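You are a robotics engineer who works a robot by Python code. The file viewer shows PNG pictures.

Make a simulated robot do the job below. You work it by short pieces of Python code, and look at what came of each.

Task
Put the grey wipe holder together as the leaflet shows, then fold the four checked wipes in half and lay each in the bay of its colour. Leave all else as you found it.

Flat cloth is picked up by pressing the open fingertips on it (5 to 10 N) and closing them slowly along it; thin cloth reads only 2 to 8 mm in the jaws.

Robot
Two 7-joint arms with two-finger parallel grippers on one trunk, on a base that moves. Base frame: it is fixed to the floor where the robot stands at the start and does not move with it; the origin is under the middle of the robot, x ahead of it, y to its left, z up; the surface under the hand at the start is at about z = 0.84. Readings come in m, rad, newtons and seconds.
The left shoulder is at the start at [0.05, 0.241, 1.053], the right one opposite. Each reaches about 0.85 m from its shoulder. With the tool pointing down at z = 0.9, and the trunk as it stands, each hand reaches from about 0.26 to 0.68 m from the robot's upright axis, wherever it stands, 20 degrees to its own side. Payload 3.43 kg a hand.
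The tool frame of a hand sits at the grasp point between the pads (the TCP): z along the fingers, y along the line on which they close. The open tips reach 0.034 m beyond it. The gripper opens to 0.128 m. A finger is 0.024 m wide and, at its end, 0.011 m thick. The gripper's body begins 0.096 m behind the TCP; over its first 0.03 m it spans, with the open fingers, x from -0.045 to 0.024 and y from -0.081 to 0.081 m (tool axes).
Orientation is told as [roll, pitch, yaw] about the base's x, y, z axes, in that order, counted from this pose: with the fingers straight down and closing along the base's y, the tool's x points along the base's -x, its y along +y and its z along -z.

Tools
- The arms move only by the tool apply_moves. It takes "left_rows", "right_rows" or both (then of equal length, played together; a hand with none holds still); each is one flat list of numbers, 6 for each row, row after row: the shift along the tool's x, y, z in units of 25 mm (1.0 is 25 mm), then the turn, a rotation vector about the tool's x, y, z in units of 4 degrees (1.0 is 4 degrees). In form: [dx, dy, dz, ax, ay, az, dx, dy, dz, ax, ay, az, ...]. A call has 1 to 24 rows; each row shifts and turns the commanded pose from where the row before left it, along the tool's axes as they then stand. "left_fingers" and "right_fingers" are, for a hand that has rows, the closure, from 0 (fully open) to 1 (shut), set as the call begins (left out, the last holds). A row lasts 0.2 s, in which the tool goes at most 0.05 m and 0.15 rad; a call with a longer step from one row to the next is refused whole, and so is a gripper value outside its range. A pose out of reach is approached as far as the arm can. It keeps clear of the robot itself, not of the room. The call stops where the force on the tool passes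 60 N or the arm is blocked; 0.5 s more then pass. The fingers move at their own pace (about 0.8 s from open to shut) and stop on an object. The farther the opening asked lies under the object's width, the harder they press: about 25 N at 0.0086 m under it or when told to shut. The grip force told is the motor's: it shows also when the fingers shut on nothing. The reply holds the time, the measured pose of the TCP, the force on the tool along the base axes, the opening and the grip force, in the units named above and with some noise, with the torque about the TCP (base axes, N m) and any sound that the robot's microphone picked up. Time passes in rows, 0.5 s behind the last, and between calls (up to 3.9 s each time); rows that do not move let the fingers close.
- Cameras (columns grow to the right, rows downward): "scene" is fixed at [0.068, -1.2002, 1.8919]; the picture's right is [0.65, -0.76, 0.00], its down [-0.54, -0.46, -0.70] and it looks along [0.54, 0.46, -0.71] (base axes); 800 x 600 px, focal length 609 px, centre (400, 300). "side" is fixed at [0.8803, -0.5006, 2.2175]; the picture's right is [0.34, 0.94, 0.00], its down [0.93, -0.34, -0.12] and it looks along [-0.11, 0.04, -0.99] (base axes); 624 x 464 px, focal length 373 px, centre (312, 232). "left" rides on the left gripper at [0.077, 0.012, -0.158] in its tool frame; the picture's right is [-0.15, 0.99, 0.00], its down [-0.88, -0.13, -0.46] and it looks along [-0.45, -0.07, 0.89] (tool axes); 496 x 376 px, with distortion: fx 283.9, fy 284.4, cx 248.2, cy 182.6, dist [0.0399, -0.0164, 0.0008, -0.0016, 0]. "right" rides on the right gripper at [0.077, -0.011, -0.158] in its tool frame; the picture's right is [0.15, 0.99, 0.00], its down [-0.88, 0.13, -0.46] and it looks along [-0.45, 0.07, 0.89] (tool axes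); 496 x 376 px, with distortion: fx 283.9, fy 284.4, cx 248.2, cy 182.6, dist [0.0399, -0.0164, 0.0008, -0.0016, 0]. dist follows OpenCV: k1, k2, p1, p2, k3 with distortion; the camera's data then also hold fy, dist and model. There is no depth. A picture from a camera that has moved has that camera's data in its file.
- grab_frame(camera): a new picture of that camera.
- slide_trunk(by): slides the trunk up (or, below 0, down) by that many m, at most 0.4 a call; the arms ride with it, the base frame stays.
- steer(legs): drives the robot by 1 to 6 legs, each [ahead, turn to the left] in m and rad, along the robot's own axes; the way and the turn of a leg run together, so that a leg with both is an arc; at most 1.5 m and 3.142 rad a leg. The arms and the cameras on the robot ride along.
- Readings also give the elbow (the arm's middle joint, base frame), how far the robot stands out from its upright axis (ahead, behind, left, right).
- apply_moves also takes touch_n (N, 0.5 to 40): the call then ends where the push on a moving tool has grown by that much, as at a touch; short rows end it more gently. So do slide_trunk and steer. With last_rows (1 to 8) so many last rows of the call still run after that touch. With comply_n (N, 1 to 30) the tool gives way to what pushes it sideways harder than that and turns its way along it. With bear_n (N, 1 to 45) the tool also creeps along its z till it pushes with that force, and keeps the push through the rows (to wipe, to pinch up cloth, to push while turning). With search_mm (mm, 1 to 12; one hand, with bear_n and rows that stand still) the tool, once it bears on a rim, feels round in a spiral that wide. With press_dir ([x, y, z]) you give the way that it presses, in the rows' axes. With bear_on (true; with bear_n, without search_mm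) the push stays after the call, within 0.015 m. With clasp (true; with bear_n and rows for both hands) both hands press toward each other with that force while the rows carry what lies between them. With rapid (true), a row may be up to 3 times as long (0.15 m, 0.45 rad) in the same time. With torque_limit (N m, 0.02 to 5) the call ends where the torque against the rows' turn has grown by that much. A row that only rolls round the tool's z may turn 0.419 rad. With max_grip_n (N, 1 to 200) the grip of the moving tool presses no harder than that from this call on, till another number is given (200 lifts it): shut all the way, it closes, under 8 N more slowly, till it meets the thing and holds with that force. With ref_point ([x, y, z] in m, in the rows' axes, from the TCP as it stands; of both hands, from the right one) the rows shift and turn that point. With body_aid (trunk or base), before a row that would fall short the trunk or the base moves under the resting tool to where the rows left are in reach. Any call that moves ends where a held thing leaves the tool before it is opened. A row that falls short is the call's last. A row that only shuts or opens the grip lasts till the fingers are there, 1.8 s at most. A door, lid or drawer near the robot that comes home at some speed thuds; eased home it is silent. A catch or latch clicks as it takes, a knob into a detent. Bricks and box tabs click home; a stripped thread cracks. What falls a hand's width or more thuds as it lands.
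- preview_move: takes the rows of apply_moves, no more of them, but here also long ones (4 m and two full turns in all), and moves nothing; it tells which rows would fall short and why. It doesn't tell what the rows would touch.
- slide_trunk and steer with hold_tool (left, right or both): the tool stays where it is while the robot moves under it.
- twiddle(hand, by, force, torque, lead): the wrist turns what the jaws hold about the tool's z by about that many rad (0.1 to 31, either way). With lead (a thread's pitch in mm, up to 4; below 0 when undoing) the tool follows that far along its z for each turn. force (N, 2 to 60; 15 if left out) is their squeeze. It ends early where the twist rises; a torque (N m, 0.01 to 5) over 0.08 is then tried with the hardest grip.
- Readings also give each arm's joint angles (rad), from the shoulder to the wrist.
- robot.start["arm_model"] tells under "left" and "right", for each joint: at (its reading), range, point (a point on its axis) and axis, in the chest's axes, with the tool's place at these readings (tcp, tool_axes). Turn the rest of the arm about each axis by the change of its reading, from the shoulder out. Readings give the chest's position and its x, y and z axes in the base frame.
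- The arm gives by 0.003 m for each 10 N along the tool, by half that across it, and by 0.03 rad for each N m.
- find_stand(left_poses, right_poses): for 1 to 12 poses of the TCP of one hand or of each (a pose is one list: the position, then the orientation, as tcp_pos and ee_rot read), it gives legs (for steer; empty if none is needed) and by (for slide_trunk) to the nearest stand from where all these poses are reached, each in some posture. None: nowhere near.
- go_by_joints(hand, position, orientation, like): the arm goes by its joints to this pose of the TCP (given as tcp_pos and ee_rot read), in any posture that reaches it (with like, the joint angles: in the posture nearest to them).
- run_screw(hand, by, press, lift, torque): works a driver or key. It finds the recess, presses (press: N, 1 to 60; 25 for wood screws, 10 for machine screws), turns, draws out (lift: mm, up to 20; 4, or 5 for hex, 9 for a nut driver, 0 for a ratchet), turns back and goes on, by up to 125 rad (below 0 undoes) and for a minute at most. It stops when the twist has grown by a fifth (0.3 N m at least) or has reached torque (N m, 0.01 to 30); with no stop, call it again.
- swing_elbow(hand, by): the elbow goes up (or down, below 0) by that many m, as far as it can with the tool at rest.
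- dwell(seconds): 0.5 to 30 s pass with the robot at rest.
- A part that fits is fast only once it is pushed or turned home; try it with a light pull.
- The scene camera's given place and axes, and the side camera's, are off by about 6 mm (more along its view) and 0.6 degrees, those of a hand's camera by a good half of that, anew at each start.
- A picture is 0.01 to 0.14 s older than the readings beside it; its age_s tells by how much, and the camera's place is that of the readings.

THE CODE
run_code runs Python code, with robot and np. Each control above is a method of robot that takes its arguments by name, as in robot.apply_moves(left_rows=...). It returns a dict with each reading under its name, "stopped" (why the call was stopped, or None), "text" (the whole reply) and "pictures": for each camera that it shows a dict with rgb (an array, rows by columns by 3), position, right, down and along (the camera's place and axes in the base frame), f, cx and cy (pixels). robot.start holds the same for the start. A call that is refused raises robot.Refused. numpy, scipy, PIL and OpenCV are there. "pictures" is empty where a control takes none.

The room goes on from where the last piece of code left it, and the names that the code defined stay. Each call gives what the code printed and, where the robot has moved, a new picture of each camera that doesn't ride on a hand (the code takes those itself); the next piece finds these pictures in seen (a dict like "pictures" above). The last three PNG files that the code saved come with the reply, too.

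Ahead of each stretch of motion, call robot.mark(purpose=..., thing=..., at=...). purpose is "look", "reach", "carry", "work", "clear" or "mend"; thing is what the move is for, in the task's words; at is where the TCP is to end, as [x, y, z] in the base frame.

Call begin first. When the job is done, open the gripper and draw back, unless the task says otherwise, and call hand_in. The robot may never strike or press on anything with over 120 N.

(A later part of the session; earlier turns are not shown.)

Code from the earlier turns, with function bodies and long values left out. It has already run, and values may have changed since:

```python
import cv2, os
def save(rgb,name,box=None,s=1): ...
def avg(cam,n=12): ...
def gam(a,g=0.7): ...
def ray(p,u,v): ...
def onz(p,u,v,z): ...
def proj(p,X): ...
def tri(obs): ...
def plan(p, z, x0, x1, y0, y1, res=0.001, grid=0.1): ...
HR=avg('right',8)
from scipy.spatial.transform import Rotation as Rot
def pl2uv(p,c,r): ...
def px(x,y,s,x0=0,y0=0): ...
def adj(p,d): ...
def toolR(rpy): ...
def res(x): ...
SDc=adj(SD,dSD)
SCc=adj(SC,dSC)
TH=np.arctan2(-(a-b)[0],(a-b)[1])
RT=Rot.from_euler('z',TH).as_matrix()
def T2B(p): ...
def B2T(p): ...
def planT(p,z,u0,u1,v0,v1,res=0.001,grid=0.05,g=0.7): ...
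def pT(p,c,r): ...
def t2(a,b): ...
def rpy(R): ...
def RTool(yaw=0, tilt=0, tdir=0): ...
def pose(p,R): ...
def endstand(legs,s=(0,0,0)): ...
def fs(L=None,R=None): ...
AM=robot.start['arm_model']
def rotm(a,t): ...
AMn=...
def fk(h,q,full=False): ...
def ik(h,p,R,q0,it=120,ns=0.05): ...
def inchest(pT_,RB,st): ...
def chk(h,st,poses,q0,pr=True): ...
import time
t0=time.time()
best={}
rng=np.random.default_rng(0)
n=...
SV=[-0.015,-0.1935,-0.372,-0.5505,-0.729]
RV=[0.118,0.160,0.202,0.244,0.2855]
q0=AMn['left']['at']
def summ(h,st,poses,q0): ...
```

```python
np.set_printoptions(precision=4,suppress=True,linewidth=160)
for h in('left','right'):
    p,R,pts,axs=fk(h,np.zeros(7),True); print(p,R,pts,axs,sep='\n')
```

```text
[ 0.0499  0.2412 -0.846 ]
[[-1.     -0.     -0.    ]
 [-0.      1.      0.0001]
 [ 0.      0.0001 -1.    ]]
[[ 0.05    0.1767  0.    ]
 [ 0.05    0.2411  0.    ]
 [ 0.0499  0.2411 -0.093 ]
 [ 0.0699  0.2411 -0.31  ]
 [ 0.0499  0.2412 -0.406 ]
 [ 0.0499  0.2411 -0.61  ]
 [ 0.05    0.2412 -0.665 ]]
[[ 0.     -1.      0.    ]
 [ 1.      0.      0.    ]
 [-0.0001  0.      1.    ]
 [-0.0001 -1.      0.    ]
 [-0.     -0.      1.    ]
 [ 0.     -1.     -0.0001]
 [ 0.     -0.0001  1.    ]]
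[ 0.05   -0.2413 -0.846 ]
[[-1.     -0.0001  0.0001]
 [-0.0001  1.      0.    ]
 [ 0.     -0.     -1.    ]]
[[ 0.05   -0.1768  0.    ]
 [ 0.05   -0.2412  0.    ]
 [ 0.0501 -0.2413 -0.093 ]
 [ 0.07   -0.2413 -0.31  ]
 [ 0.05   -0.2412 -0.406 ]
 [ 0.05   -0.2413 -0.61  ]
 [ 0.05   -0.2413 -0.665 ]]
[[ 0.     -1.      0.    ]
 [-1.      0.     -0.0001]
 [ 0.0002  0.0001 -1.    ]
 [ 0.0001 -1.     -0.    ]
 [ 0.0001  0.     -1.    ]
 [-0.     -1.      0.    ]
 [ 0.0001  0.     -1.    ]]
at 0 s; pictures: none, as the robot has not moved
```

```python
PSI=np.linspace(-np.pi,np.pi,72,endpoint=False)
RG=AMn['left']['rg']
def Ry(a): return rotm(np.array([0,1.,0]),a)
_q4=np.linspace(0.14,2.6,500); _d=np.array([np.linalg.norm(np.array([0.02,0,-0.31])+Ry(-a)@[-0.02,0,-0.3]) for a in _q4])
def wrap(a,c=0): return (a-c+np.pi)%(2*np.pi)-np.pi+c
def aik(h,p,R):
    s=1 if h=='left' else -1
    w=p-0.236*R[:,2]-np.array([0.05,s*0.2411,0]); d=np.linalg.norm(w)
    if d>_d[0] or d<_d[-1]: return None
    q4=np.interp(-d,-_d,_q4); w3=np.array([0.02,0,-0.31])+Ry(-q4)@[-0.02,0,-0.3]; w3/=np.linalg.norm(w3); n=w/d
    e3=np.array([0.02,0,-0.31]); e3=e3-(e3@w3)*w3; e3/=np.linalg.norm(e3)
    up=np.array([0,0,1.])-n[2]*n; up/=np.linalg.norm(up); sd_=np.cross(n,up)
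    E=np.cos(PSI)[:,None]*up+np.sin(PSI)[:,None]*sd_
    A=np.stack([np.tile(n,(72,1)),E,np.cross(n,E)],-1); B=np.stack([w3,e3,np.cross(w3,e3)],-1)
    R3=A@B.T
    e=Rot.from_matrix(R3).as_euler('YXZ'); 
    Rw=np.transpose(R3@Ry(-q4),(0,2,1))@(R@np.diag([-1.,1,-1])); f=Rot.from_matrix(Rw).as_euler('ZYZ')
    out=[]
    for a in(0,1):
        q1=-e[:,0]+a*np.pi; q2=s*e[:,1] if a==0 else np.pi-s*e[:,1]; q3=s*e[:,2]+a*np.pi
        for b in(0,1):
            q5=s*f[:,0]+b*np.pi; q6=-f[:,1]*(1-2*b); q7=s*f[:,2]+b*np.pi
            out.append(np.stack([wrap(q1,0.9),wrap(q2,1.08),wrap(q3),np.full(72,q4),wrap(q5),q6,wrap(q7)],1))
    Q=np.concatenate(out); ez=np.tile((R3@[0.02,0,-0.31])[:,2],4)
    mg=np.minimum(Q-RG[:,0],RG[:,1]-Q); mg[:,3]=np.minimum((q4-0.14)*0.6,RG[3,1]-q4)
    return Q,mg.min(1),ez
def bestq(h,st,pT_,R,sign=None,ezmin=0.97):
    r=aik(h,*inchest(pT_,R,st))
    if r is None: return -1,None
    Q,m,ez=r; m=m.copy(); m[ez+st[3]<ezmin]=-1
    if sign: m[Q[:,5]*sign<0]=-1
    i=m.argmax(); return m[i],Q[i]
import warnings; warnings.filterwarnings('ignore')
m,q=bestq('left',(0.18,0.13,-90,1.11),[1.055,0.28,0.9],RTool(0,25)); print(m,q,fk('left',q)[0],inchest([1.055,0.28,0.9],RTool(0,25),(0.18,0.13,-90,1.11))[0])
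def search(h,poses,us=(0.18,),vs=np.arange(-0.5,0.2,0.04),hs=(-105,-90,-75,-60,-45,-30),zs=(1.0535,1.11,1.15),sign=-1,top=6):
    L=[]
    for u in us:
      for v in vs:
        for hd in hs:
          for z in zs:
            mm=9
            for p,R in poses:
                mm=min(mm,bestq(h,(u,v,hd,z),p,R,sign)[0])
                if mm<-0.05: break
            L.append((round(mm,2),u,round(v,2),hd,z))
    L.sort(reverse=True); return [tuple(map(float,a)) for a in L[:top]]
FU=dict(blue=0.708,yellow=0.758,red=0.808,green=0.858); BV=dict(red=-0.104,blue=-0.283,green=-0.461,yellow=-0.640)
for yaw in(-90,90):
  for c in FU:
    R=RTool(yaw,0); print(yaw,c,search('left',[([FU[c],0.143,z],R) for z in(0.9,0.98)]+[([0.71,BV[c],z],R) for z in(0.9,0.98)],top=4))
```

```text
0.4362171651226297 [ 2.4688  1.4709  0.8316  0.867  -1.4035 -1.2053 -0.8651] [-0.1499  0.875  -0.21  ] [-0.15   0.875 -0.21 ]
-90 blue [(0.55, 0.18, -0.14, -30.0, 1.15), (0.55, 0.18, -0.18, -30.0, 1.15), (0.54, 0.18, -0.1, -30.0, 1.15), (0.54, 0.18, -0.22, -30.0, 1.15)]
-90 yellow [(0.46, 0.18, -0.42, -30.0, 1.15), (0.43, 0.18, -0.42, -30.0, 1.11), (0.43, 0.18, -0.42, -45.0, 1.15), (0.4, 0.18, -0.38, -45.0, 1.15)]
-90 red [(0.59, 0.18, 0.14, -75.0, 1.15), (0.55, 0.18, 0.18, -90.0, 1.15), (0.55, 0.18, 0.14, -75.0, 1.11), (0.55, 0.18, 0.1, -45.0, 1.15)]
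-90 green [(0.55, 0.18, -0.22, -45.0, 1.15), (0.55, 0.18, -0.26, -45.0, 1.15), (0.54, 0.18, -0.18, -45.0, 1.15), (0.51, 0.18, -0.1, -60.0, 1.15)]
90 blue [(0.47, 0.18, -0.02, -90.0, 1.15), (0.47, 0.18, -0.46, -30.0, 1.15), (0.46, 0.18, -0.46, -30.0, 1.11), (0.44, 0.18, 0.1, -105.0, 1.15)]
90 yellow [(0.44, 0.18, -0.1, -105.0, 1.15), (0.43, 0.18, -0.14, -105.0, 1.15), (0.43, 0.18, -0.26, -90.0, 1.15), (0.39, 0.18, -0.06, -105.0, 1.15)]
90 red [(0.52, 0.18, -0.3, -30.0, 1.11), (0.51, 0.18, -0.34, -30.0, 1.15), (0.5, 0.18, -0.3, -30.0, 1.15), (0.48, 0.18, 0.18, -105.0, 1.15)]
90 green [(0.51, 0.18, 0.06, -90.0, 1.15), (0.48, 0.18, 0.06, -90.0, 1.11), (0.47, 0.18, 0.02, -90.0, 1.15), (0.46, 0.18, 0.02, -90.0, 1.11)]
at 0 s; pictures: none, as the robot has not moved
```

```python
print('hipR',tri([(SDc,*px(462,235,5,210,0)),(SCc,*px(-8,1152,2.5,0,80))]))
for y in(-0.15,-0.18,-0.2): 
    d=ray(SDc,*px(447,180,5,210,0)); print('hip top',SDc['position']+d*(y-SDc['position'][1])/d[1])
    d=ray(SDc,*px(480,170,5,210,0)); print('belly side',SDc['position']+d*(y-SDc['position'][1])/d[1])
t0=time.time(); best={}
while time.time()-t0<60:
    u=rng.uniform(0.85,1.0); v=rng.uniform(-0.6,0.0); z=rng.choice([1.08,1.12,1.16,1.2,1.25])
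    r=fs([pose([u,v,z],RTool())])
    if r is None: continue
    k=(round(float(r[1])),r[2]); 
    if -0.9<r[0][1]<0.15: best.setdefault(k,set()).add(float(r[0][0]))
for k in sorted(best): print(k,sorted(best[k]))
# the table edge as seen by the hand cameras
save(gam(HR['rgb']),'a.png',(250,80,496,260),5)
```

```text
hipR (array([-0.0816, -0.1991,  0.6477]), [array([-0.5,  2.1]), array([-4.9, -0.3])])
hip top [-0.2688 -0.15    0.4568]
belly side [-0.1639 -0.15    0.6161]
hip top [-0.171 -0.18   0.607]
belly side [-0.075  -0.18    0.7527]
hip top [-0.1058 -0.2     0.7071]
belly side [-0.0158 -0.2     0.8438]
(-75, 0.0) [0.202, 0.205]
(-75, 0.1) [0.148, 0.164, 0.167, 0.17]
at 0 s; pictures: scene, side, a.png
```

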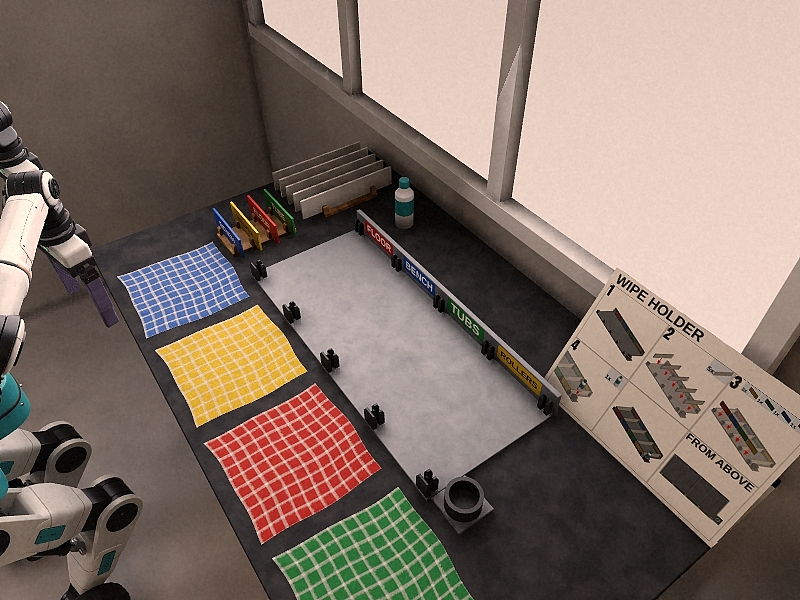

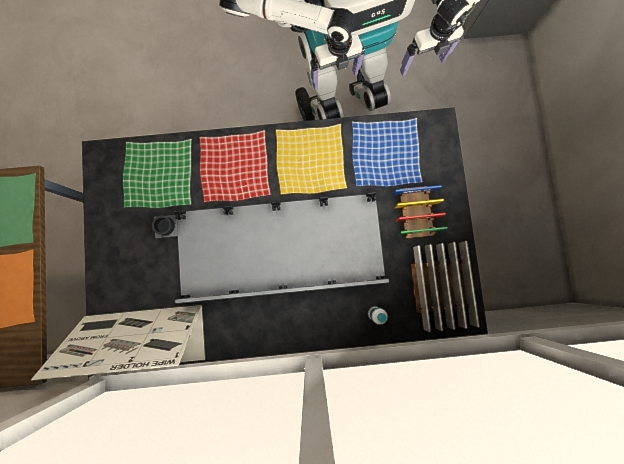

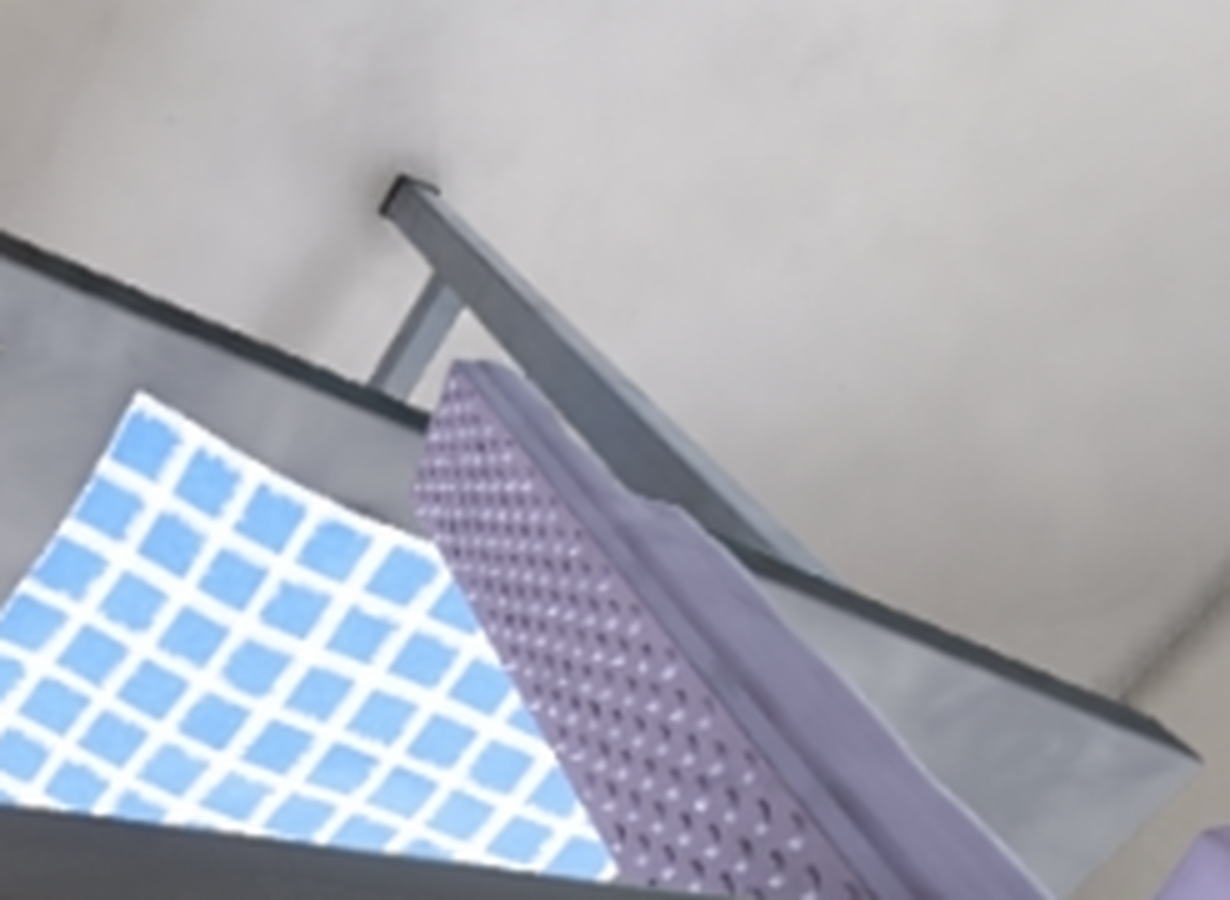

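```python
def famq(h,st,pT_,R,qref=None,ezmin=1.0):
    r=aik(h,*inchest(pT_,R,st))
    if r is None: return -1,None
    Q,m,ez=r; m=m.copy(); m[ez+st[3]<ezmin]=-1
    if h=='left': m[(Q[:,5]>0)|(Q[:,1]>1.75)|(Q[:,0]<1.2)]=-1
    i=m.argmax(); return m[i],Q[i]
Z=1.115;U=0.175
def show(name,st,poses):
    print(name,st)
    for p,R in poses:
        m,q=famq('left',st,p,R); print('  ',np.round(p,3),round(m,2),None if q is None else q.round(2))
R=RTool(0,30)
A=(U,0.02,-57,Z)
show('A',A,[([1.055,RV[4],0.9],R),([1.055,RV[4],0.98],R),([1.055,RV[1],0.98],R),([0.86,SV[0],0.98],R),([0.86,SV[0],0.9],R),([0.86,SV[2],0.98],R)])
show('B',(U,-0.08,-90,Z),[([0.86,SV[3],0.98],R),([0.86,SV[3],0.9],R),([0.95,-0.2,1.0],R),([1.055,RV[0],0.98],R),([1.055,RV[0],0.9],R)])
show('C',(U,-0.22,-90,Z),[([0.86,SV[4],0.98],R),([0.86,SV[4],0.9],R)])
for yaw in(-90,90):
  R=RTool(yaw,0)
  show('D',(U,-0.22,-45,Z),[([0.858,0.143,0.98],R),([0.708,0.143,0.9],R),([0.71,-0.104,0.98],R),([0.71,-0.104,0.9],R),([0.71,-0.283,0.9],R),([0.71,-0.461,0.98],R)])
  show('E',(U,-0.22,-80,Z),[([0.71,-0.64,0.98],R),([0.71,-0.64,0.9],R)])
```

```text
A (0.175, 0.02, -57, 1.115)
   [1.055 0.286 0.9  ] 0.48 [ 2.39  0.98  2.03  0.95 -2.35 -0.67 -0.76]
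   [1.055 0.286 0.98 ] 0.46 [ 2.48  0.88  1.86  0.91 -2.35 -0.84 -0.69]
   [1.055 0.16  0.98 ] 0.58 [ 2.27  0.6   1.96  1.11 -2.2  -0.78 -0.59]
   [ 0.86  -0.015  0.98 ] 0.3 [ 2.52 -0.08  2.26  1.99 -2.18 -0.4  -0.46]
   [ 0.86  -0.015  0.9  ] 0.5 [ 1.86  1.63 -1.89  2.01  1.03 -1.46  1.42]
   [ 0.86  -0.372  0.98 ] 0.3 [ 1.38  0.03  0.01  0.63 -0.42 -1.68  0.84]
B (0.175, -0.08, -90, 1.115)
   [ 0.86 -0.55  0.98] 0.56 [ 1.46  0.16  1.15  1.13 -1.45 -1.42  0.34]
   [ 0.86 -0.55  0.9 ] 0.57 [ 1.79  1.21 -1.94  1.16  1.18 -1.44  1.56]
   [ 0.95 -0.2   1.  ] 0.81 [ 2.1   0.49  1.44  1.71 -1.66 -0.98 -0.76]
   [1.055 0.118 0.98 ] 0.37 [ 1.37  1.66  1.49  0.76 -0.99 -1.42 -0.82]
   [1.055 0.118 0.9  ] 0.4 [ 1.25  1.62  1.97  0.8  -1.23 -1.19 -0.94]
C (0.175, -0.22, -90, 1.115)
   [ 0.86  -0.729  0.98 ] 0.45 [ 1.87  1.04 -1.86  0.9   1.19 -1.55  1.39]
   [ 0.86  -0.729  0.9  ] 0.47 [ 1.45  1.07 -1.4   0.93  0.97 -1.52  1.43]
D (0.175, -0.22, -45, 1.115)
   [0.858 0.143 0.98 ] 0.55 [ 2.23  0.64  1.67  1.12 -2.27 -1.39 -2.45]
   [0.708 0.143 0.9  ] 0.32 [ 2.62  0.54  1.73  1.85 -2.51 -0.79 -2.68]
   [ 0.71  -0.104  0.98 ] 0.28 [ 2.61 -0.12  2.16  2.07 -2.51 -0.95 -2.08]
   [ 0.71  -0.104  0.9  ] 0.34 [ 2.4  -0.06  2.2   2.13 -2.22 -0.8  -2.3 ]
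   [ 0.71  -0.283  0.9  ] 0.54 [ 2.    1.14 -2.02  1.91  1.71 -1.46 -0.07]
   [ 0.71  -0.461  0.98 ] 0.51 [ 2.05  0.51 -2.06  1.3   2.04 -1.47 -0.13]
E (0.175, -0.22, -80, 1.115)
   [ 0.71 -0.64  0.98] 0.38 [ 2.17  0.99 -2.18  1.28  1.9  -1.57  0.01]
   [ 0.71 -0.64  0.9 ] 0.51 [ 1.86  1.07 -1.94  1.33  1.73 -1.49  0.06]
D (0.175, -0.22, -45, 1.115)
   [0.858 0.143 0.98 ] 0.59 [ 2.23  0.64  1.67  1.12 -2.27 -1.39  0.69]
   [0.708 0.143 0.9  ] 0.66 [ 2.23  0.5   1.65  1.85 -2.07 -1.06  0.17]
   [ 0.71  -0.104  0.98 ] 0.28 [ 2.61 -0.12  2.16  2.07 -2.51 -0.95  1.06]
   [ 0.71  -0.104  0.9  ] 0.34 [ 2.4  -0.06  2.2   2.13 -2.22 -0.8   0.84]
   [ 0.71  -0.283  0.9  ] 0.03 [ 2.34 -0.38  2.48  1.91 -2.21 -0.92  1.38]
   [ 0.71  -0.461  0.98 ] 0.11 [ 2.24  0.38 -2.42  1.3   2.34 -1.3   2.89]
E (0.175, -0.22, -80, 1.115)
   [ 0.71 -0.64  0.98] 0.33 [ 2.17 -0.07  2.19  1.28 -2.34 -1.3   2.07]
   [ 0.71 -0.64  0.9 ] 0.31 [ 2.05 -0.06  2.25  1.33 -2.25 -1.15  2.02]
at 0 s; pictures: none, as the robot has not moved
```

```python
def famq(h,st,pT_,R,qref=None,ezmin=1.02):
    r=aik(h,*inchest(pT_,R,st))
    if r is None: return -1,None
    Q,m,ez=r; m=m.copy(); m[ez+st[3]<ezmin]=-1
    if h=='left': m[(Q[:,5]>0)|(Q[:,2]>-0.8)|(Q[:,0]<1.0)]=-1
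    i=m.argmax(); return m[i],Q[i]
R=RTool(0,30)
show('A',A,[([1.055,RV[4],0.9],R),([1.055,RV[4],0.98],R),([1.055,RV[1],0.98],R),([0.86,SV[0],0.98],R),([0.86,SV[0],0.9],R),([0.86,SV[2],0.98],R),([0.86,SV[2],0.9],R),([0.7,0,1.05],R)])
show('B',(U,-0.08,-90,Z),[([0.86,SV[3],0.98],R),([0.86,SV[3],0.9],R),([0.95,-0.2,1.0],R),([1.055,RV[0],0.98],R),([1.055,RV[0],0.9],R)])
show('C',(U,-0.22,-90,Z),[([0.86,SV[4],0.98],R),([0.86,SV[4],0.9],R)])
for yaw in(-90,90):
  R=RTool(yaw,0)
  show('D',(U,-0.22,-45,Z),[([0.858,0.143,0.98],R),([0.708,0.143,0.9],R),([0.708,0.143,0.98],R),([0.71,-0.104,0.98],R),([0.71,-0.104,0.9],R),([0.71,-0.283,0.9],R),([0.71,-0.461,0.98],R)])
  show('E',(U,-0.22,-80,Z),[([0.71,-0.64,0.98],R),([0.71,-0.64,0.9],R)])
```

```text
A (0.175, 0.02, -57, 1.115)
   [1.055 0.286 0.9  ] 0.48 [ 2.46  1.84 -2.05  0.95  1.11 -1.23  0.13]
   [1.055 0.286 0.98 ] 0.46 [ 2.47  1.75 -1.85  0.91  1.02 -1.42  0.08]
   [1.055 0.16  0.98 ] 0.58 [ 2.06  1.62 -1.77  1.11  1.18 -1.35  0.46]
   [ 0.86  -0.015  0.98 ] 0.23 [ 2.59  1.61 -2.33  1.99  1.12 -1.7   1.3 ]
   [ 0.86  -0.015  0.9  ] 0.5 [ 1.86  1.63 -1.89  2.01  1.03 -1.46  1.42]
   [ 0.86  -0.372  0.98 ] 0.3 [ 1.48  0.27 -0.84  0.63  0.44 -1.68  1.11]
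   [ 0.86  -0.372  0.9  ] 0.33 [ 1.33  0.29 -0.84  0.68  0.41 -1.58  1.18]
   [0.7  0.   1.05] -0.11 [ 2.08  1.54 -1.44  2.43  1.53 -2.11  1.73]
B (0.175, -0.08, -90, 1.115)
   [ 0.86 -0.55  0.98] 0.43 [ 2.    1.19 -1.98  1.13  1.19 -1.58  1.47]
   [ 0.86 -0.55  0.9 ] 0.57 [ 1.79  1.21 -1.94  1.16  1.18 -1.44  1.56]
   [ 0.95 -0.2   1.  ] 0.36 [ 1.65  2.21 -1.31  1.71  1.11 -1.63  0.98]
   [1.055 0.118 0.98 ] 0.33 [ 1.91  2.23 -0.8   0.76  0.7  -1.51 -0.21]
   [1.055 0.118 0.9  ] 0.26 [ 2.12  2.3  -0.99  0.8   0.67 -1.39 -0.22]
C (0.175, -0.22, -90, 1.115)
   [ 0.86  -0.729  0.98 ] 0.45 [ 1.87  1.04 -1.86  0.9   1.19 -1.55  1.39]
   [ 0.86  -0.729  0.9  ] 0.47 [ 1.45  1.07 -1.4   0.93  0.97 -1.52  1.43]
D (0.175, -0.22, -45, 1.115)
   [0.858 0.143 0.98 ] 0.23 [ 1.07  1.81 -0.9   1.12  1.6  -1.78 -1.44]
   [0.708 0.143 0.9  ] 0.27 [ 1.63  2.3  -1.52  1.85  1.56 -1.67 -1.23]
   [0.708 0.143 0.98 ] 0.26 [ 1.33  2.3  -1.2   1.8   1.77 -1.72 -1.25]
   [ 0.71  -0.104  0.98 ] 0.22 [ 1.1   1.76 -0.81  2.07  1.79 -1.79 -0.41]
   [ 0.71  -0.104  0.9  ] 0.38 [ 1.41  1.77 -1.36  2.13  1.63 -1.6  -0.42]
   [ 0.71  -0.283  0.9  ] 0.54 [ 2.    1.14 -2.02  1.91  1.71 -1.46 -0.07]
   [ 0.71  -0.461  0.98 ] 0.51 [ 2.05  0.51 -2.06  1.3   2.04 -1.47 -0.13]
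E (0.175, -0.22, -80, 1.115)
   [ 0.71 -0.64  0.98] 0.38 [ 2.17  0.99 -2.18  1.28  1.9  -1.57  0.01]
   [ 0.71 -0.64  0.9 ] 0.51 [ 1.86  1.07 -1.94  1.33  1.73 -1.49  0.06]
D (0.175, -0.22, -45, 1.115)
   [0.858 0.143 0.98 ] 0.23 [ 1.07  1.81 -0.9   1.12  1.6  -1.78  1.71]
   [0.708 0.143 0.9  ] 0.27 [ 1.63  2.3  -1.52  1.85  1.56 -1.67  1.91]
   [0.708 0.143 0.98 ] 0.26 [ 1.33  2.3  -1.2   1.8   1.77 -1.72  1.89]
   [ 0.71  -0.104  0.98 ] 0.22 [ 1.1   1.76 -0.81  2.07  1.79 -1.79  2.73]
   [ 0.71  -0.104  0.9  ] 0.29 [ 1.07  1.8  -1.07  2.13  1.67 -1.52  2.72]
   [ 0.71  -0.283  0.9  ] -0.03 [ 2.34  1.01 -2.48  1.91  1.87 -1.25  3.03]
   [ 0.71  -0.461  0.98 ] 0.11 [ 2.24  0.38 -2.42  1.3   2.34 -1.3   2.89]
E (0.175, -0.22, -80, 1.115)
   [ 0.71 -0.64  0.98] -0.08 [ 2.39  0.84 -2.64  1.28  2.19 -1.39  3.06]
   [ 0.71 -0.64  0.9 ] -0.07 [ 1.64  1.09 -1.61  1.33  1.6  -1.6  -3.07]
at 0 s; pictures: none, as the robot has not moved
```

```python
S=dict(robot.start)
def upd(r,pr=True):
    for k,v in r.items():
        if k not in('pictures',): S[k]=v
    if pr: st()
    return r
def cur(h): return B2T(S[h+'_tcp_pos']),toolR(S[h+'_ee_rot'])
def stand():
    c=B2T(S['chest position']); ax=np.array(S['chest axes']); return (c[0],c[1],np.degrees(np.arctan2(ax[0][1],ax[0][0])-TH),c[2])
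def st(hs=('left',)):
    for h in hs:
        p,R=cur(h); e=np.degrees(Rot.from_matrix(RT.T@R@np.diag([-1.,1,-1])).as_euler('xyz'))
        print(h,'T',p.round(4),'rpy',e.round(2),'F',B2T(S[h+'_wrist_force']).round(1),'Tq',B2T(S[h+'_wrist_torque']).round(2),'w',S[h+'_grip_width'],'g',S[h+'_grasp_force'],'q',np.round(S[h+'_joint angles'],2),'elb z',S[h+'_elbow'][2])
    print('  t',S['time_s'],'stand',np.round(stand(),4),'stopped',S['stopped'])
def mark(p,t,at): robot.mark(purpose=p,thing=t,at=[float(a) for a in T2B(at)])
mark('reach','grey wall of the wipe holder',[0.436,-0.259,1.15])
r=upd(robot.slide_trunk(by=0.06))
r=upd(robot.steer(legs=[[0.12,0.0],[0.066,-1.249]]))
print(r['text'])
def shot(h,n=4):
    p=avg(h,n); p['tcp']=np.array(S[h+'_tcp_pos']); p['R']=toolR(S[h+'_ee_rot']); p['hand']=h; return p
V=[shot('left')]; save(V[-1]['rgb'],'l.png',s=2)
```

```text
left T [0.335  0.1639 1.1479] rpy [-0.    0.11 14.57] F [-0.8  0.3  0.9] Tq [ 0.19 -0.15  0.02] w 0.1279 g 0.1 q [ 2.42  0.4  -1.75  1.63  2.35 -1.7   1.2 ] elb z 1.331
  t 1.3 stand [ 0.0001  0.     14.5683  1.1137] stopped None
left T [ 0.4286 -0.264   1.1486] rpy [  0.     0.   -58.31] F [0.6 1.2 0.7] Tq [-0.2   0.04  0.06] w 0.1279 g 0.1 q [ 2.42  0.4  -1.75  1.63  2.35 -1.7   1.2 ] elb z 1.331
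  t 5.9 stand [  0.1733   0.0078 -58.2868   1.1136] stopped None
time_s: 5.9
left_tcp_pos: [0.3484, -0.3633, 1.1486]
left_ee_rot: [0.0, 0.0, -1.272]
left_wrist_force: [0.9, 1.0, 0.7]
left_wrist_torque: [-0.18, 0.09, 0.06]
left_grip_width: 0.1279
left_grasp_force: 0.1
left_joint angles: [2.419, 0.403, -1.751, 1.627, 2.353, -1.705, 1.204]
left_elbow: [0.572, -0.17, 1.331]
right_tcp_pos: [0.0591, -0.391, 1.1422]
right_ee_rot: [0.005, -0.005, -1.278]
right_wrist_force: [0.5, 1.0, -0.2]
right_wrist_torque: [-0.13, 0.12, -0.14]
right_grip_width: 0.1279
right_grasp_force: 0.0
right_joint angles: [-0.202, 2.405, 0.864, 1.977, -0.621, 1.618, -2.236]
right_elbow: [-0.216, -0.271, 1.346]
trunk travel left (down, up): [-0.285, 0.116]
robot x, y, heading: [0.17, -0.0351, -1.271]
stands out: [0.41, 0.28, 0.41, 0.51]
chest position: [0.1697, -0.036, 1.1136]
chest axes: [[0.2948, -0.9556, -0.0002], [0.9556, 0.2948, 0.0001], [0.0, -0.0002, 1.0]]
at 6 s; pictures: scene, side, l.png
```

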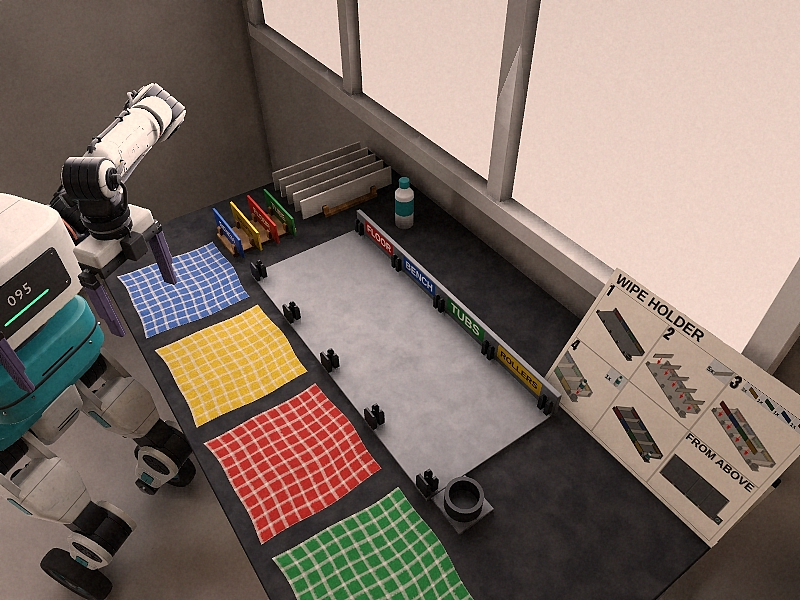

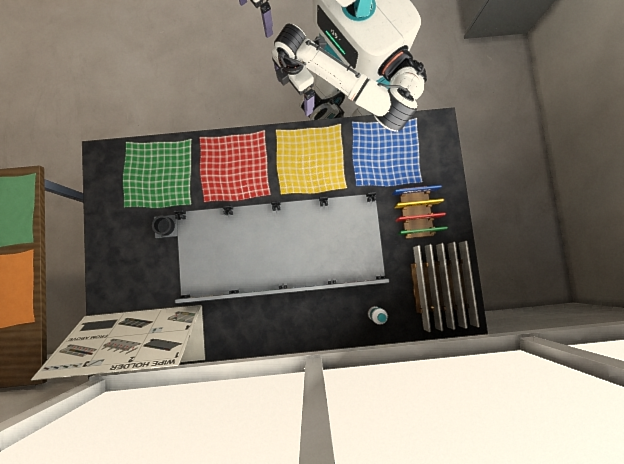

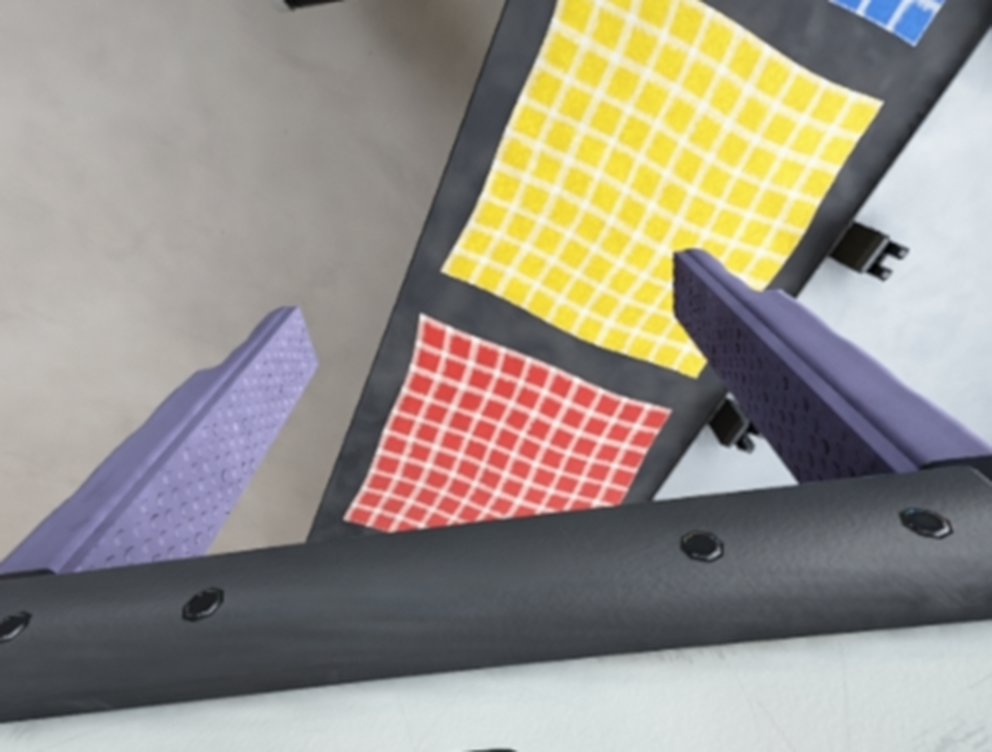

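```python
from scipy.ndimage import gaussian_filter1d
def dense(start,wps,blend=0.02,ang=0.3):
    Ps=[np.array(start[0],float)]+[np.array(w[0],float) for w in wps]; Rs=[start[1]]+[w[1] for w in wps]
    P=[Ps[0]];Q=[Rot.from_matrix(Rs[0]).as_quat()]
    for i in range(1,len(Ps)):
        rv=Rot.from_matrix(Rs[i-1].T@Rs[i]).as_rotvec(); L=max(np.linalg.norm(Ps[i]-Ps[i-1]),ang*np.linalg.norm(rv)); n=max(1,int(np.ceil(L/0.001)))
        for k in range(1,n+1):
            P.append(Ps[i-1]+(Ps[i]-Ps[i-1])*k/n); q=(Rot.from_matrix(Rs[i-1])*Rot.from_rotvec(rv*k/n)).as_quat()
            Q.append(q if q@Q[-1]>0 else -q)
    X=np.hstack([np.array(P),np.array(Q)])
    if blend and len(wps)>1 and len(X)>5:
        m=len(X)-1; Xe=np.vstack([2*X[0]-X[:0:-1],X,2*X[-1]-X[-2::-1]])
        X=gaussian_filter1d(Xe,min(blend/0.002,m/5),axis=0)[m:2*m+1]
    return X
def profile(n,e0=True,e1=True):
    w=np.ones(n)
    if n>=3:
        if e0: w[0]=0.45
        if e1: w[-1]=0.35
    if n>=6:
        if e0: w[1]=0.85
        if e1: w[-2]=0.75
    return np.cumsum(w)/w.sum()
def nrows(X,step,e0=True,e1=True):
    L=(len(X)-1)*0.001; n=1
    while L*np.diff(np.r_[0,profile(n,e0,e1)]).max()>step+1e-9: n+=1
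    return n
def sample(X,n,e0=True,e1=True):
    s=profile(n,e0,e1)*(len(X)-1); Y=np.stack([np.interp(s,np.arange(len(X)),X[:,j]) for j in range(7)],1)
    return [(y[:3],Rot.from_quat(y[3:]).as_matrix()) for y in Y]
def torows(start,poses):
    p,R=start; rows=[]
    for p2,R2 in poses:
        rows.append(np.r_[R.T@T2B(np.array(p2)-p)/0.025,Rot.from_matrix(R.T@R2).as_rotvec()/np.radians(4)]); p,R=np.array(p2),R2
    return np.array(rows)
def flat(r): return [float(a) for a in np.asarray(r).ravel()]
def mkrows(h,wps,step=0.04,blend=0.03,e0=True,e1=True,start=None):
    s0=start or cur(h); X=dense(s0,wps,blend); return torows(s0,sample(X,nrows(X,step,e0,e1),e0,e1))
def clos(w): return float(np.clip(1-w/0.128,0,1))
def prev(h,wps):
    s0=cur(h); r=robot.preview_move(**{h+'_rows':flat(torows(s0,wps))}); print(r['text']); return r
R30=RTool(0,30)
W1=([0.68,-0.25,1.06],RTool(-22,8)); W2=([0.78,-0.09,1.02],RTool(0,18)); W3=([0.96,0.19,1.0],RTool(0,28))
r=prev('left',[W1,W2,W3,([1.04,RV[4],0.96],R30),([1.055,RV[4],0.903],R30),([1.055,RV[4],0.98],R30),([0.86,SV[0],0.98],R30),([0.86,SV[0],0.9],R30)])
print({k:v for k,v in r.items() if k!='text'})
```

```text
every row is in reach
{'stopped': None, 'every row is in reach': '', 'pictures': {}}
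at 6 s; pictures: scene, side
```

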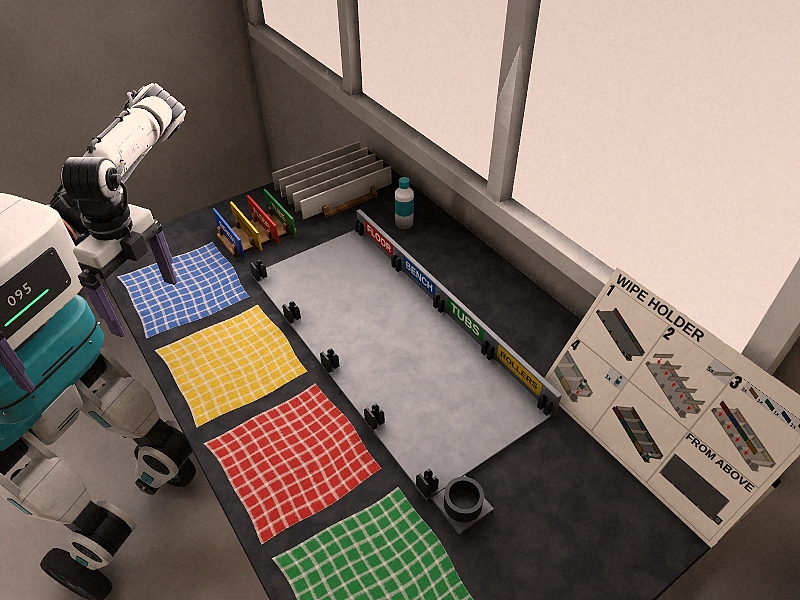

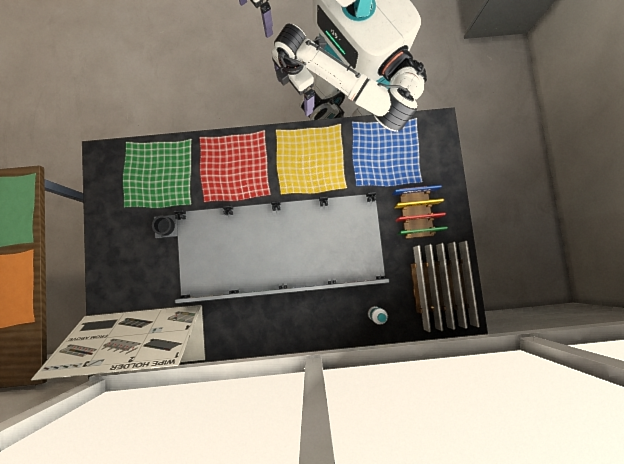

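```python
def run(h,rows,w=None,check=True,pr=True,**kw):
    rows=np.asarray(rows)
    if check:
        for i in range(0,1):
            t=robot.preview_move(**{h+'_rows':flat(rows[:24])})['text']
            if 'every row is in reach' not in t: print('PREVIEW:',t); raise RuntimeError('short')
    for i in range(0,len(rows),24):
        a={h+'_rows':flat(rows[i:i+24])}
        if w is not None: a[h+'_fingers']=clos(w)
        r=upd(robot.apply_moves(**a,**kw),False)
        ex=[l for l in r['text'].split('\n') if not any(l.startswith(k) for k in('time_s','left_','right_','trunk travel','robot x','stands out','chest'))]
        if ex: print('  >>',ex)
        if r['stopped']: break
    if pr: st((h,))
    return r
def go(h,wps,w=None,step=0.04,blend=0.03,e0=True,e1=True,**kw): return run(h,mkrows(h,wps,step,blend,e0,e1),w,**kw)
W1=([0.68,-0.22,1.06],RTool(-20,14)); W2=([0.75,-0.06,1.02],RTool(0,19)); W3=([0.93,0.20,1.0],RTool(0,27))
mark('reach','grey wall of the wipe holder',[1.055,RV[4],0.903])
go('left',[W1]); V.append(shot('left')); save(V[-1]['rgb'],'a.png',s=2.5)
go('left',[W2]); V.append(shot('left')); save(V[-1]['rgb'],'b.png',s=2.5)
go('left',[W3]); V.append(shot('left')); save(V[-1]['rgb'],'c.png',s=2.5)
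```

```text
>> ["left joints allow a turn about the tool's z of: [4.363, -1.571]"]
left T [ 0.6803 -0.2196  1.0604] rpy [  4.93 -13.01 -20.55] F [-0.7  0.8  0.3] Tq [-0.11 -0.08  0.  ] w 0.1279 g 0.0 q [ 2.42  0.84 -2.13  1.76  1.88 -1.65  1.43] elb z 1.271
  t 8.2 stand [  0.1733   0.0081 -58.3033   1.113 ] stopped None
  >> ["left joints allow a turn about the tool's z of: [4.538, -1.396]"]
left T [ 0.7498 -0.0596  1.0195] rpy [ -0.23 -18.79  -0.1 ] F [ 1.1  0.5 -0.7] Tq [-0.06  0.08  0.1 ] w 0.1279 g 0.0 q [ 2.58  1.48 -2.16  2.12  1.52 -1.89  1.56] elb z 1.146
  t 10.0 stand [  0.1734   0.0081 -58.3033   1.1138] stopped None
  >> ["left joints allow a turn about the tool's z of: [3.491, -2.618]"]
left T [0.9288 0.2001 1.0025] rpy [  0.17 -27.1   -0.16] F [0.7 0.9 0.1] Tq [-0.21 -0.02  0.07] w 0.1279 g 0.1 q [ 2.04  2.01 -1.48  1.66  1.13 -1.7   0.52] elb z 1.064
  t 12.4 stand [  0.1733   0.0079 -58.3033   1.1141] stopped None
at 12 s; pictures: scene, side, a.png, b.png, c.png
```

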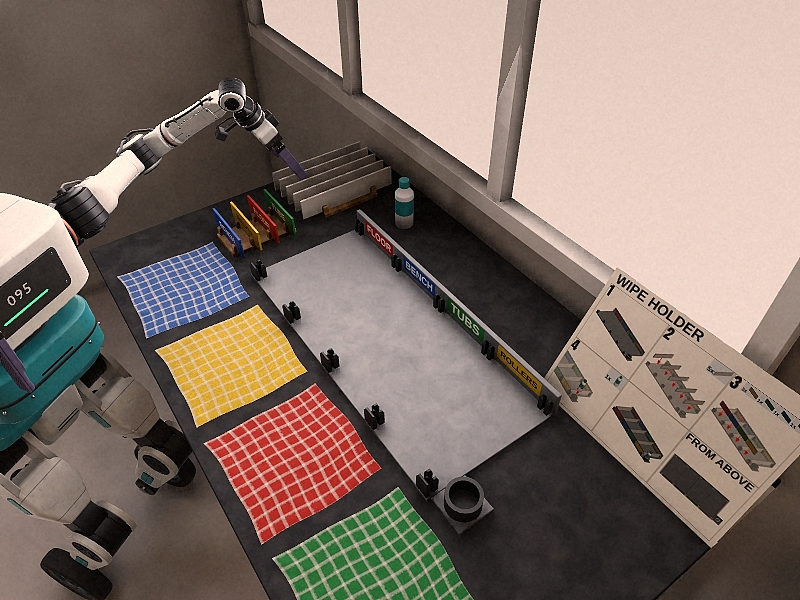

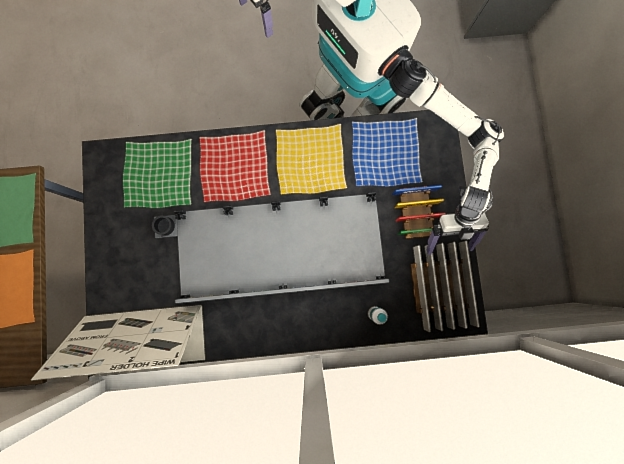

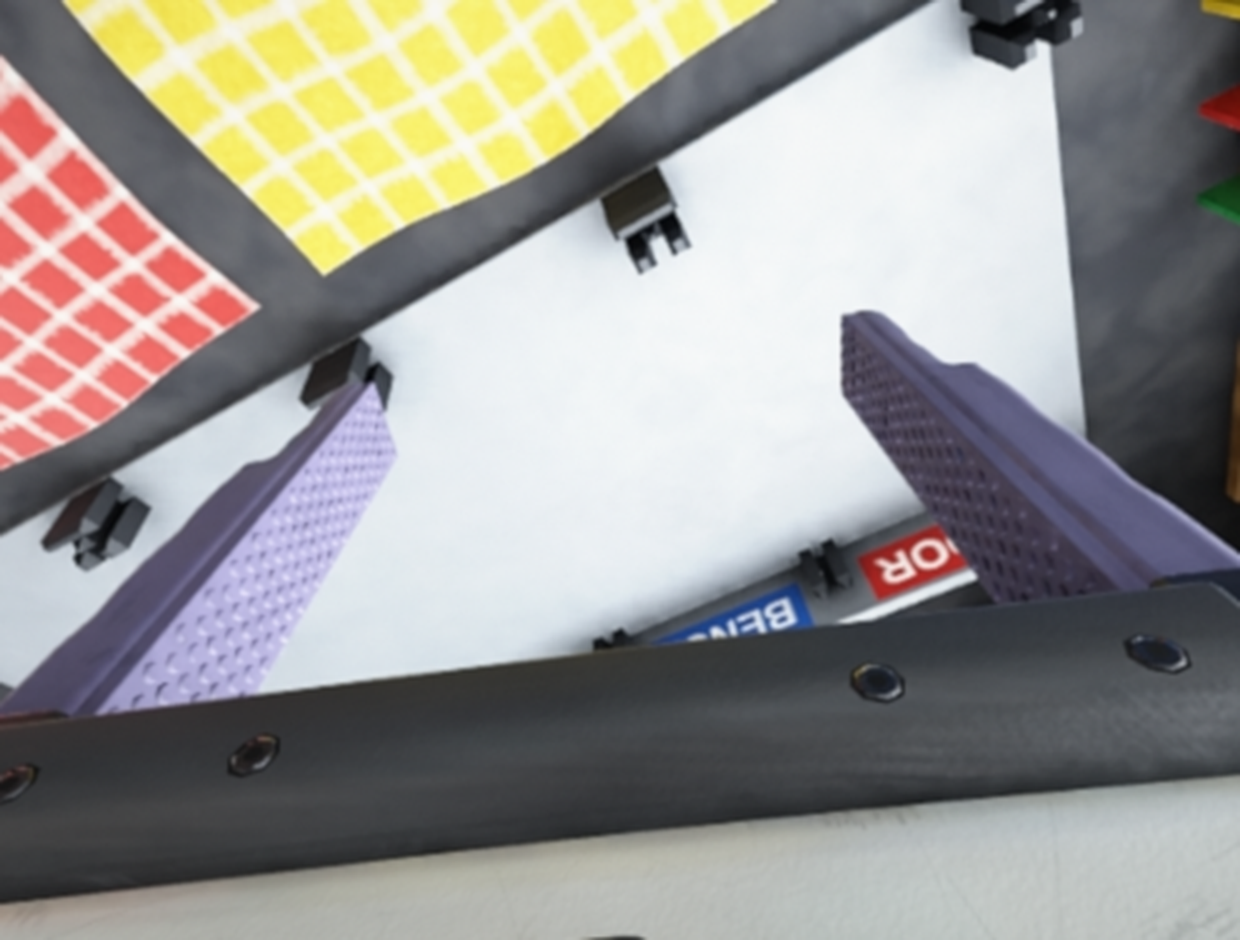

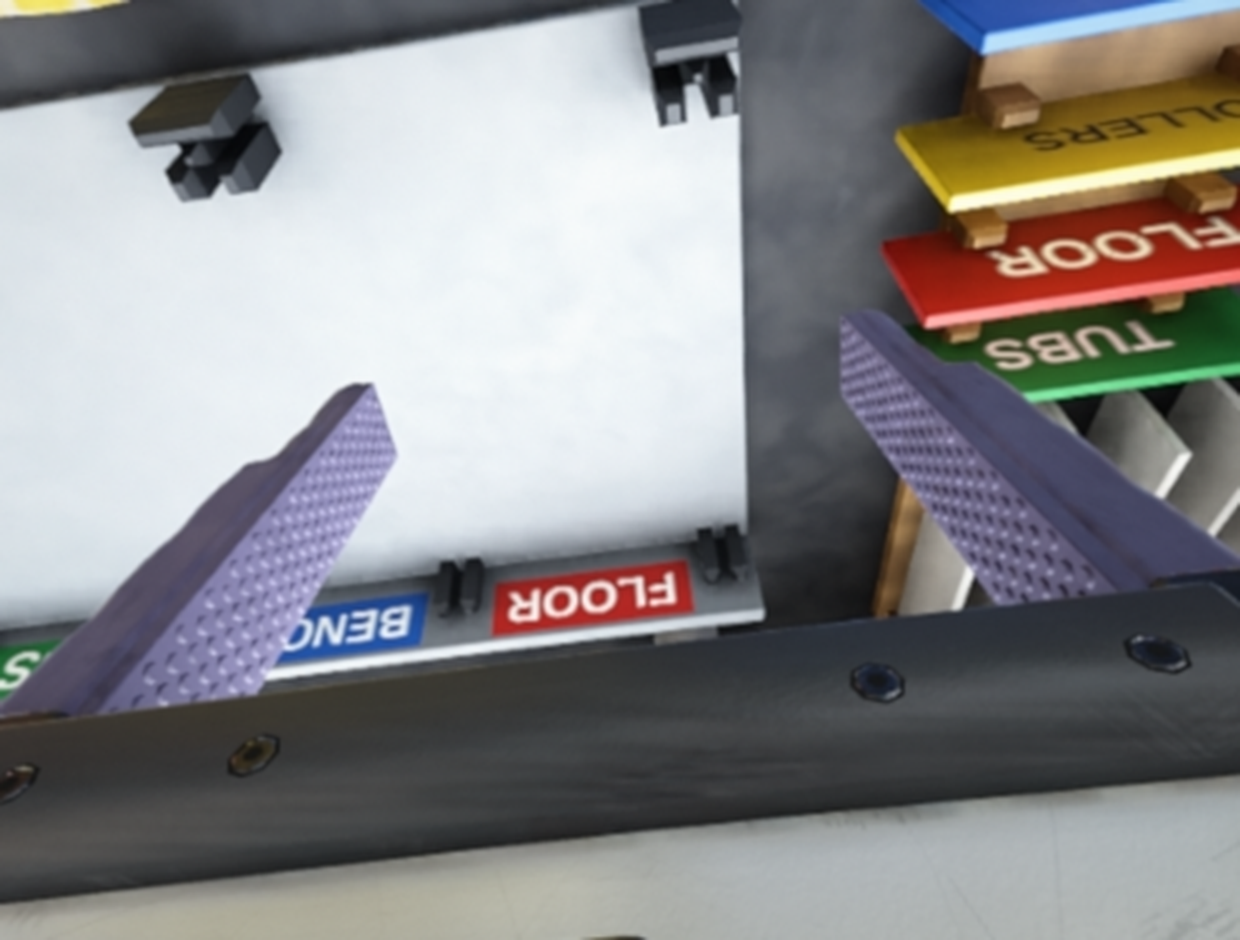

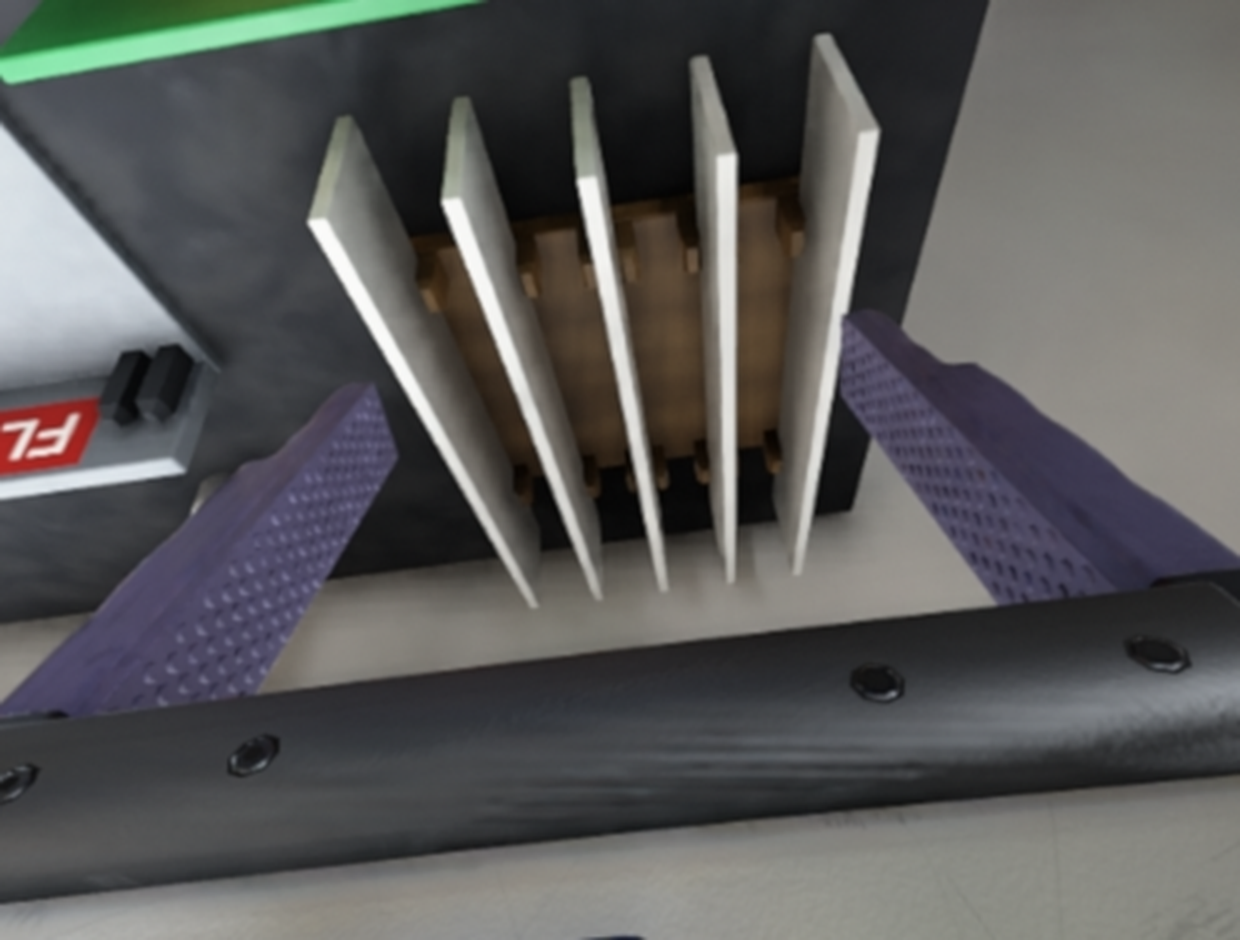

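```python
for i in range(4):
    p=robot.grab_frame(camera='left')['pictures']['left']; print(p['position'],p['along'],p['right'])
for p in V:
    print(p['R'].T@(p['position']-p['tcp']), p['R'].T@p['along'],p['R'].T@p['right'])
def crop(p,cx,cy,r=30,s=10,g=0.55,pts=None,lines=None):
    x0=int(round(cx))-r;y0=int(round(cy))-r
    M=np.array([[1/s,0,x0],[0,1/s,y0]],float)   # out pixel (X,Y) -> image coordinate x0+X/s
    im=cv2.warpAffine(np.asarray(p['rgb'],np.float32),M,(2*r*s,2*r*s),flags=cv2.INTER_CUBIC|cv2.WARP_INVERSE_MAP)
    im=np.ascontiguousarray(gam(np.clip(im,0,255),g).astype(np.uint8))
    if lines is not None:
        for a,b in lines:
            uv=(proj(p,T2B(np.linspace(a,b,8)))-[x0,y0])*s
            if np.abs(uv).max()<1e5: cv2.polylines(im,[np.round(uv*16).astype(np.int32)],False,(255,0,255),1,cv2.LINE_AA,4)
    for k in range(0,2*r+1):
        if (x0+k)%10==0: cv2.line(im,(k*s,0),(k*s,8),(0,255,0),1); cv2.putText(im,str(x0+k),(k*s+2,18),0,0.4,(0,255,0),1)
        if (y0+k)%10==0: cv2.line(im,(0,k*s),(8,k*s),(0,255,0),1); cv2.putText(im,str(y0+k),(10,k*s+4),0,0.4,(0,255,0),1)
    return im
def sheet(ims,name,nc=2):
    while len(ims)%nc: ims.append(np.zeros_like(ims[0]))
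    save(np.vstack([np.hstack(ims[i:i+nc]) for i in range(0,len(ims),nc)]),name)
sheet([crop(V[2],276,30,36,9),crop(V[2],82,55,36,9),crop(V[1],258,86,36,9),crop(V[1],408,20,36,9)],'a.png')
sheet([crop(V[2],288,222,36,9),crop(V[2],184,235,36,9),crop(V[3],58,158,36,9),crop(V[1],38,208,36,9)],'b.png')
```

```text
[0.8151 0.0066 1.1085] [ 0.7635 -0.2673 -0.5879] [0.3766 0.9239 0.069 ]
[0.8151 0.0066 1.1085] [ 0.7635 -0.2673 -0.5879] [0.3766 0.9239 0.069 ]
[0.8151 0.0066 1.1085] [ 0.7635 -0.2673 -0.5879] [0.3766 0.9239 0.069 ]
[0.8151 0.0066 1.1085] [ 0.7635 -0.2673 -0.5879] [0.3766 0.9239 0.069 ]
[ 0.0776  0.0109 -0.1588] [-0.4505 -0.0677  0.8902] [-0.1468  0.9891  0.0009]
[ 0.0778  0.0112 -0.1589] [-0.4503 -0.0677  0.8903] [-0.1463  0.9892  0.0011]
[ 0.0779  0.0114 -0.1588] [-0.4504 -0.0676  0.8902] [-0.1468  0.9891  0.0008]
[ 0.0778  0.0114 -0.1589] [-0.45   -0.0671  0.8905] [-0.1466  0.9893  0.0005]
at 12 s; pictures: a.png, b.png
```

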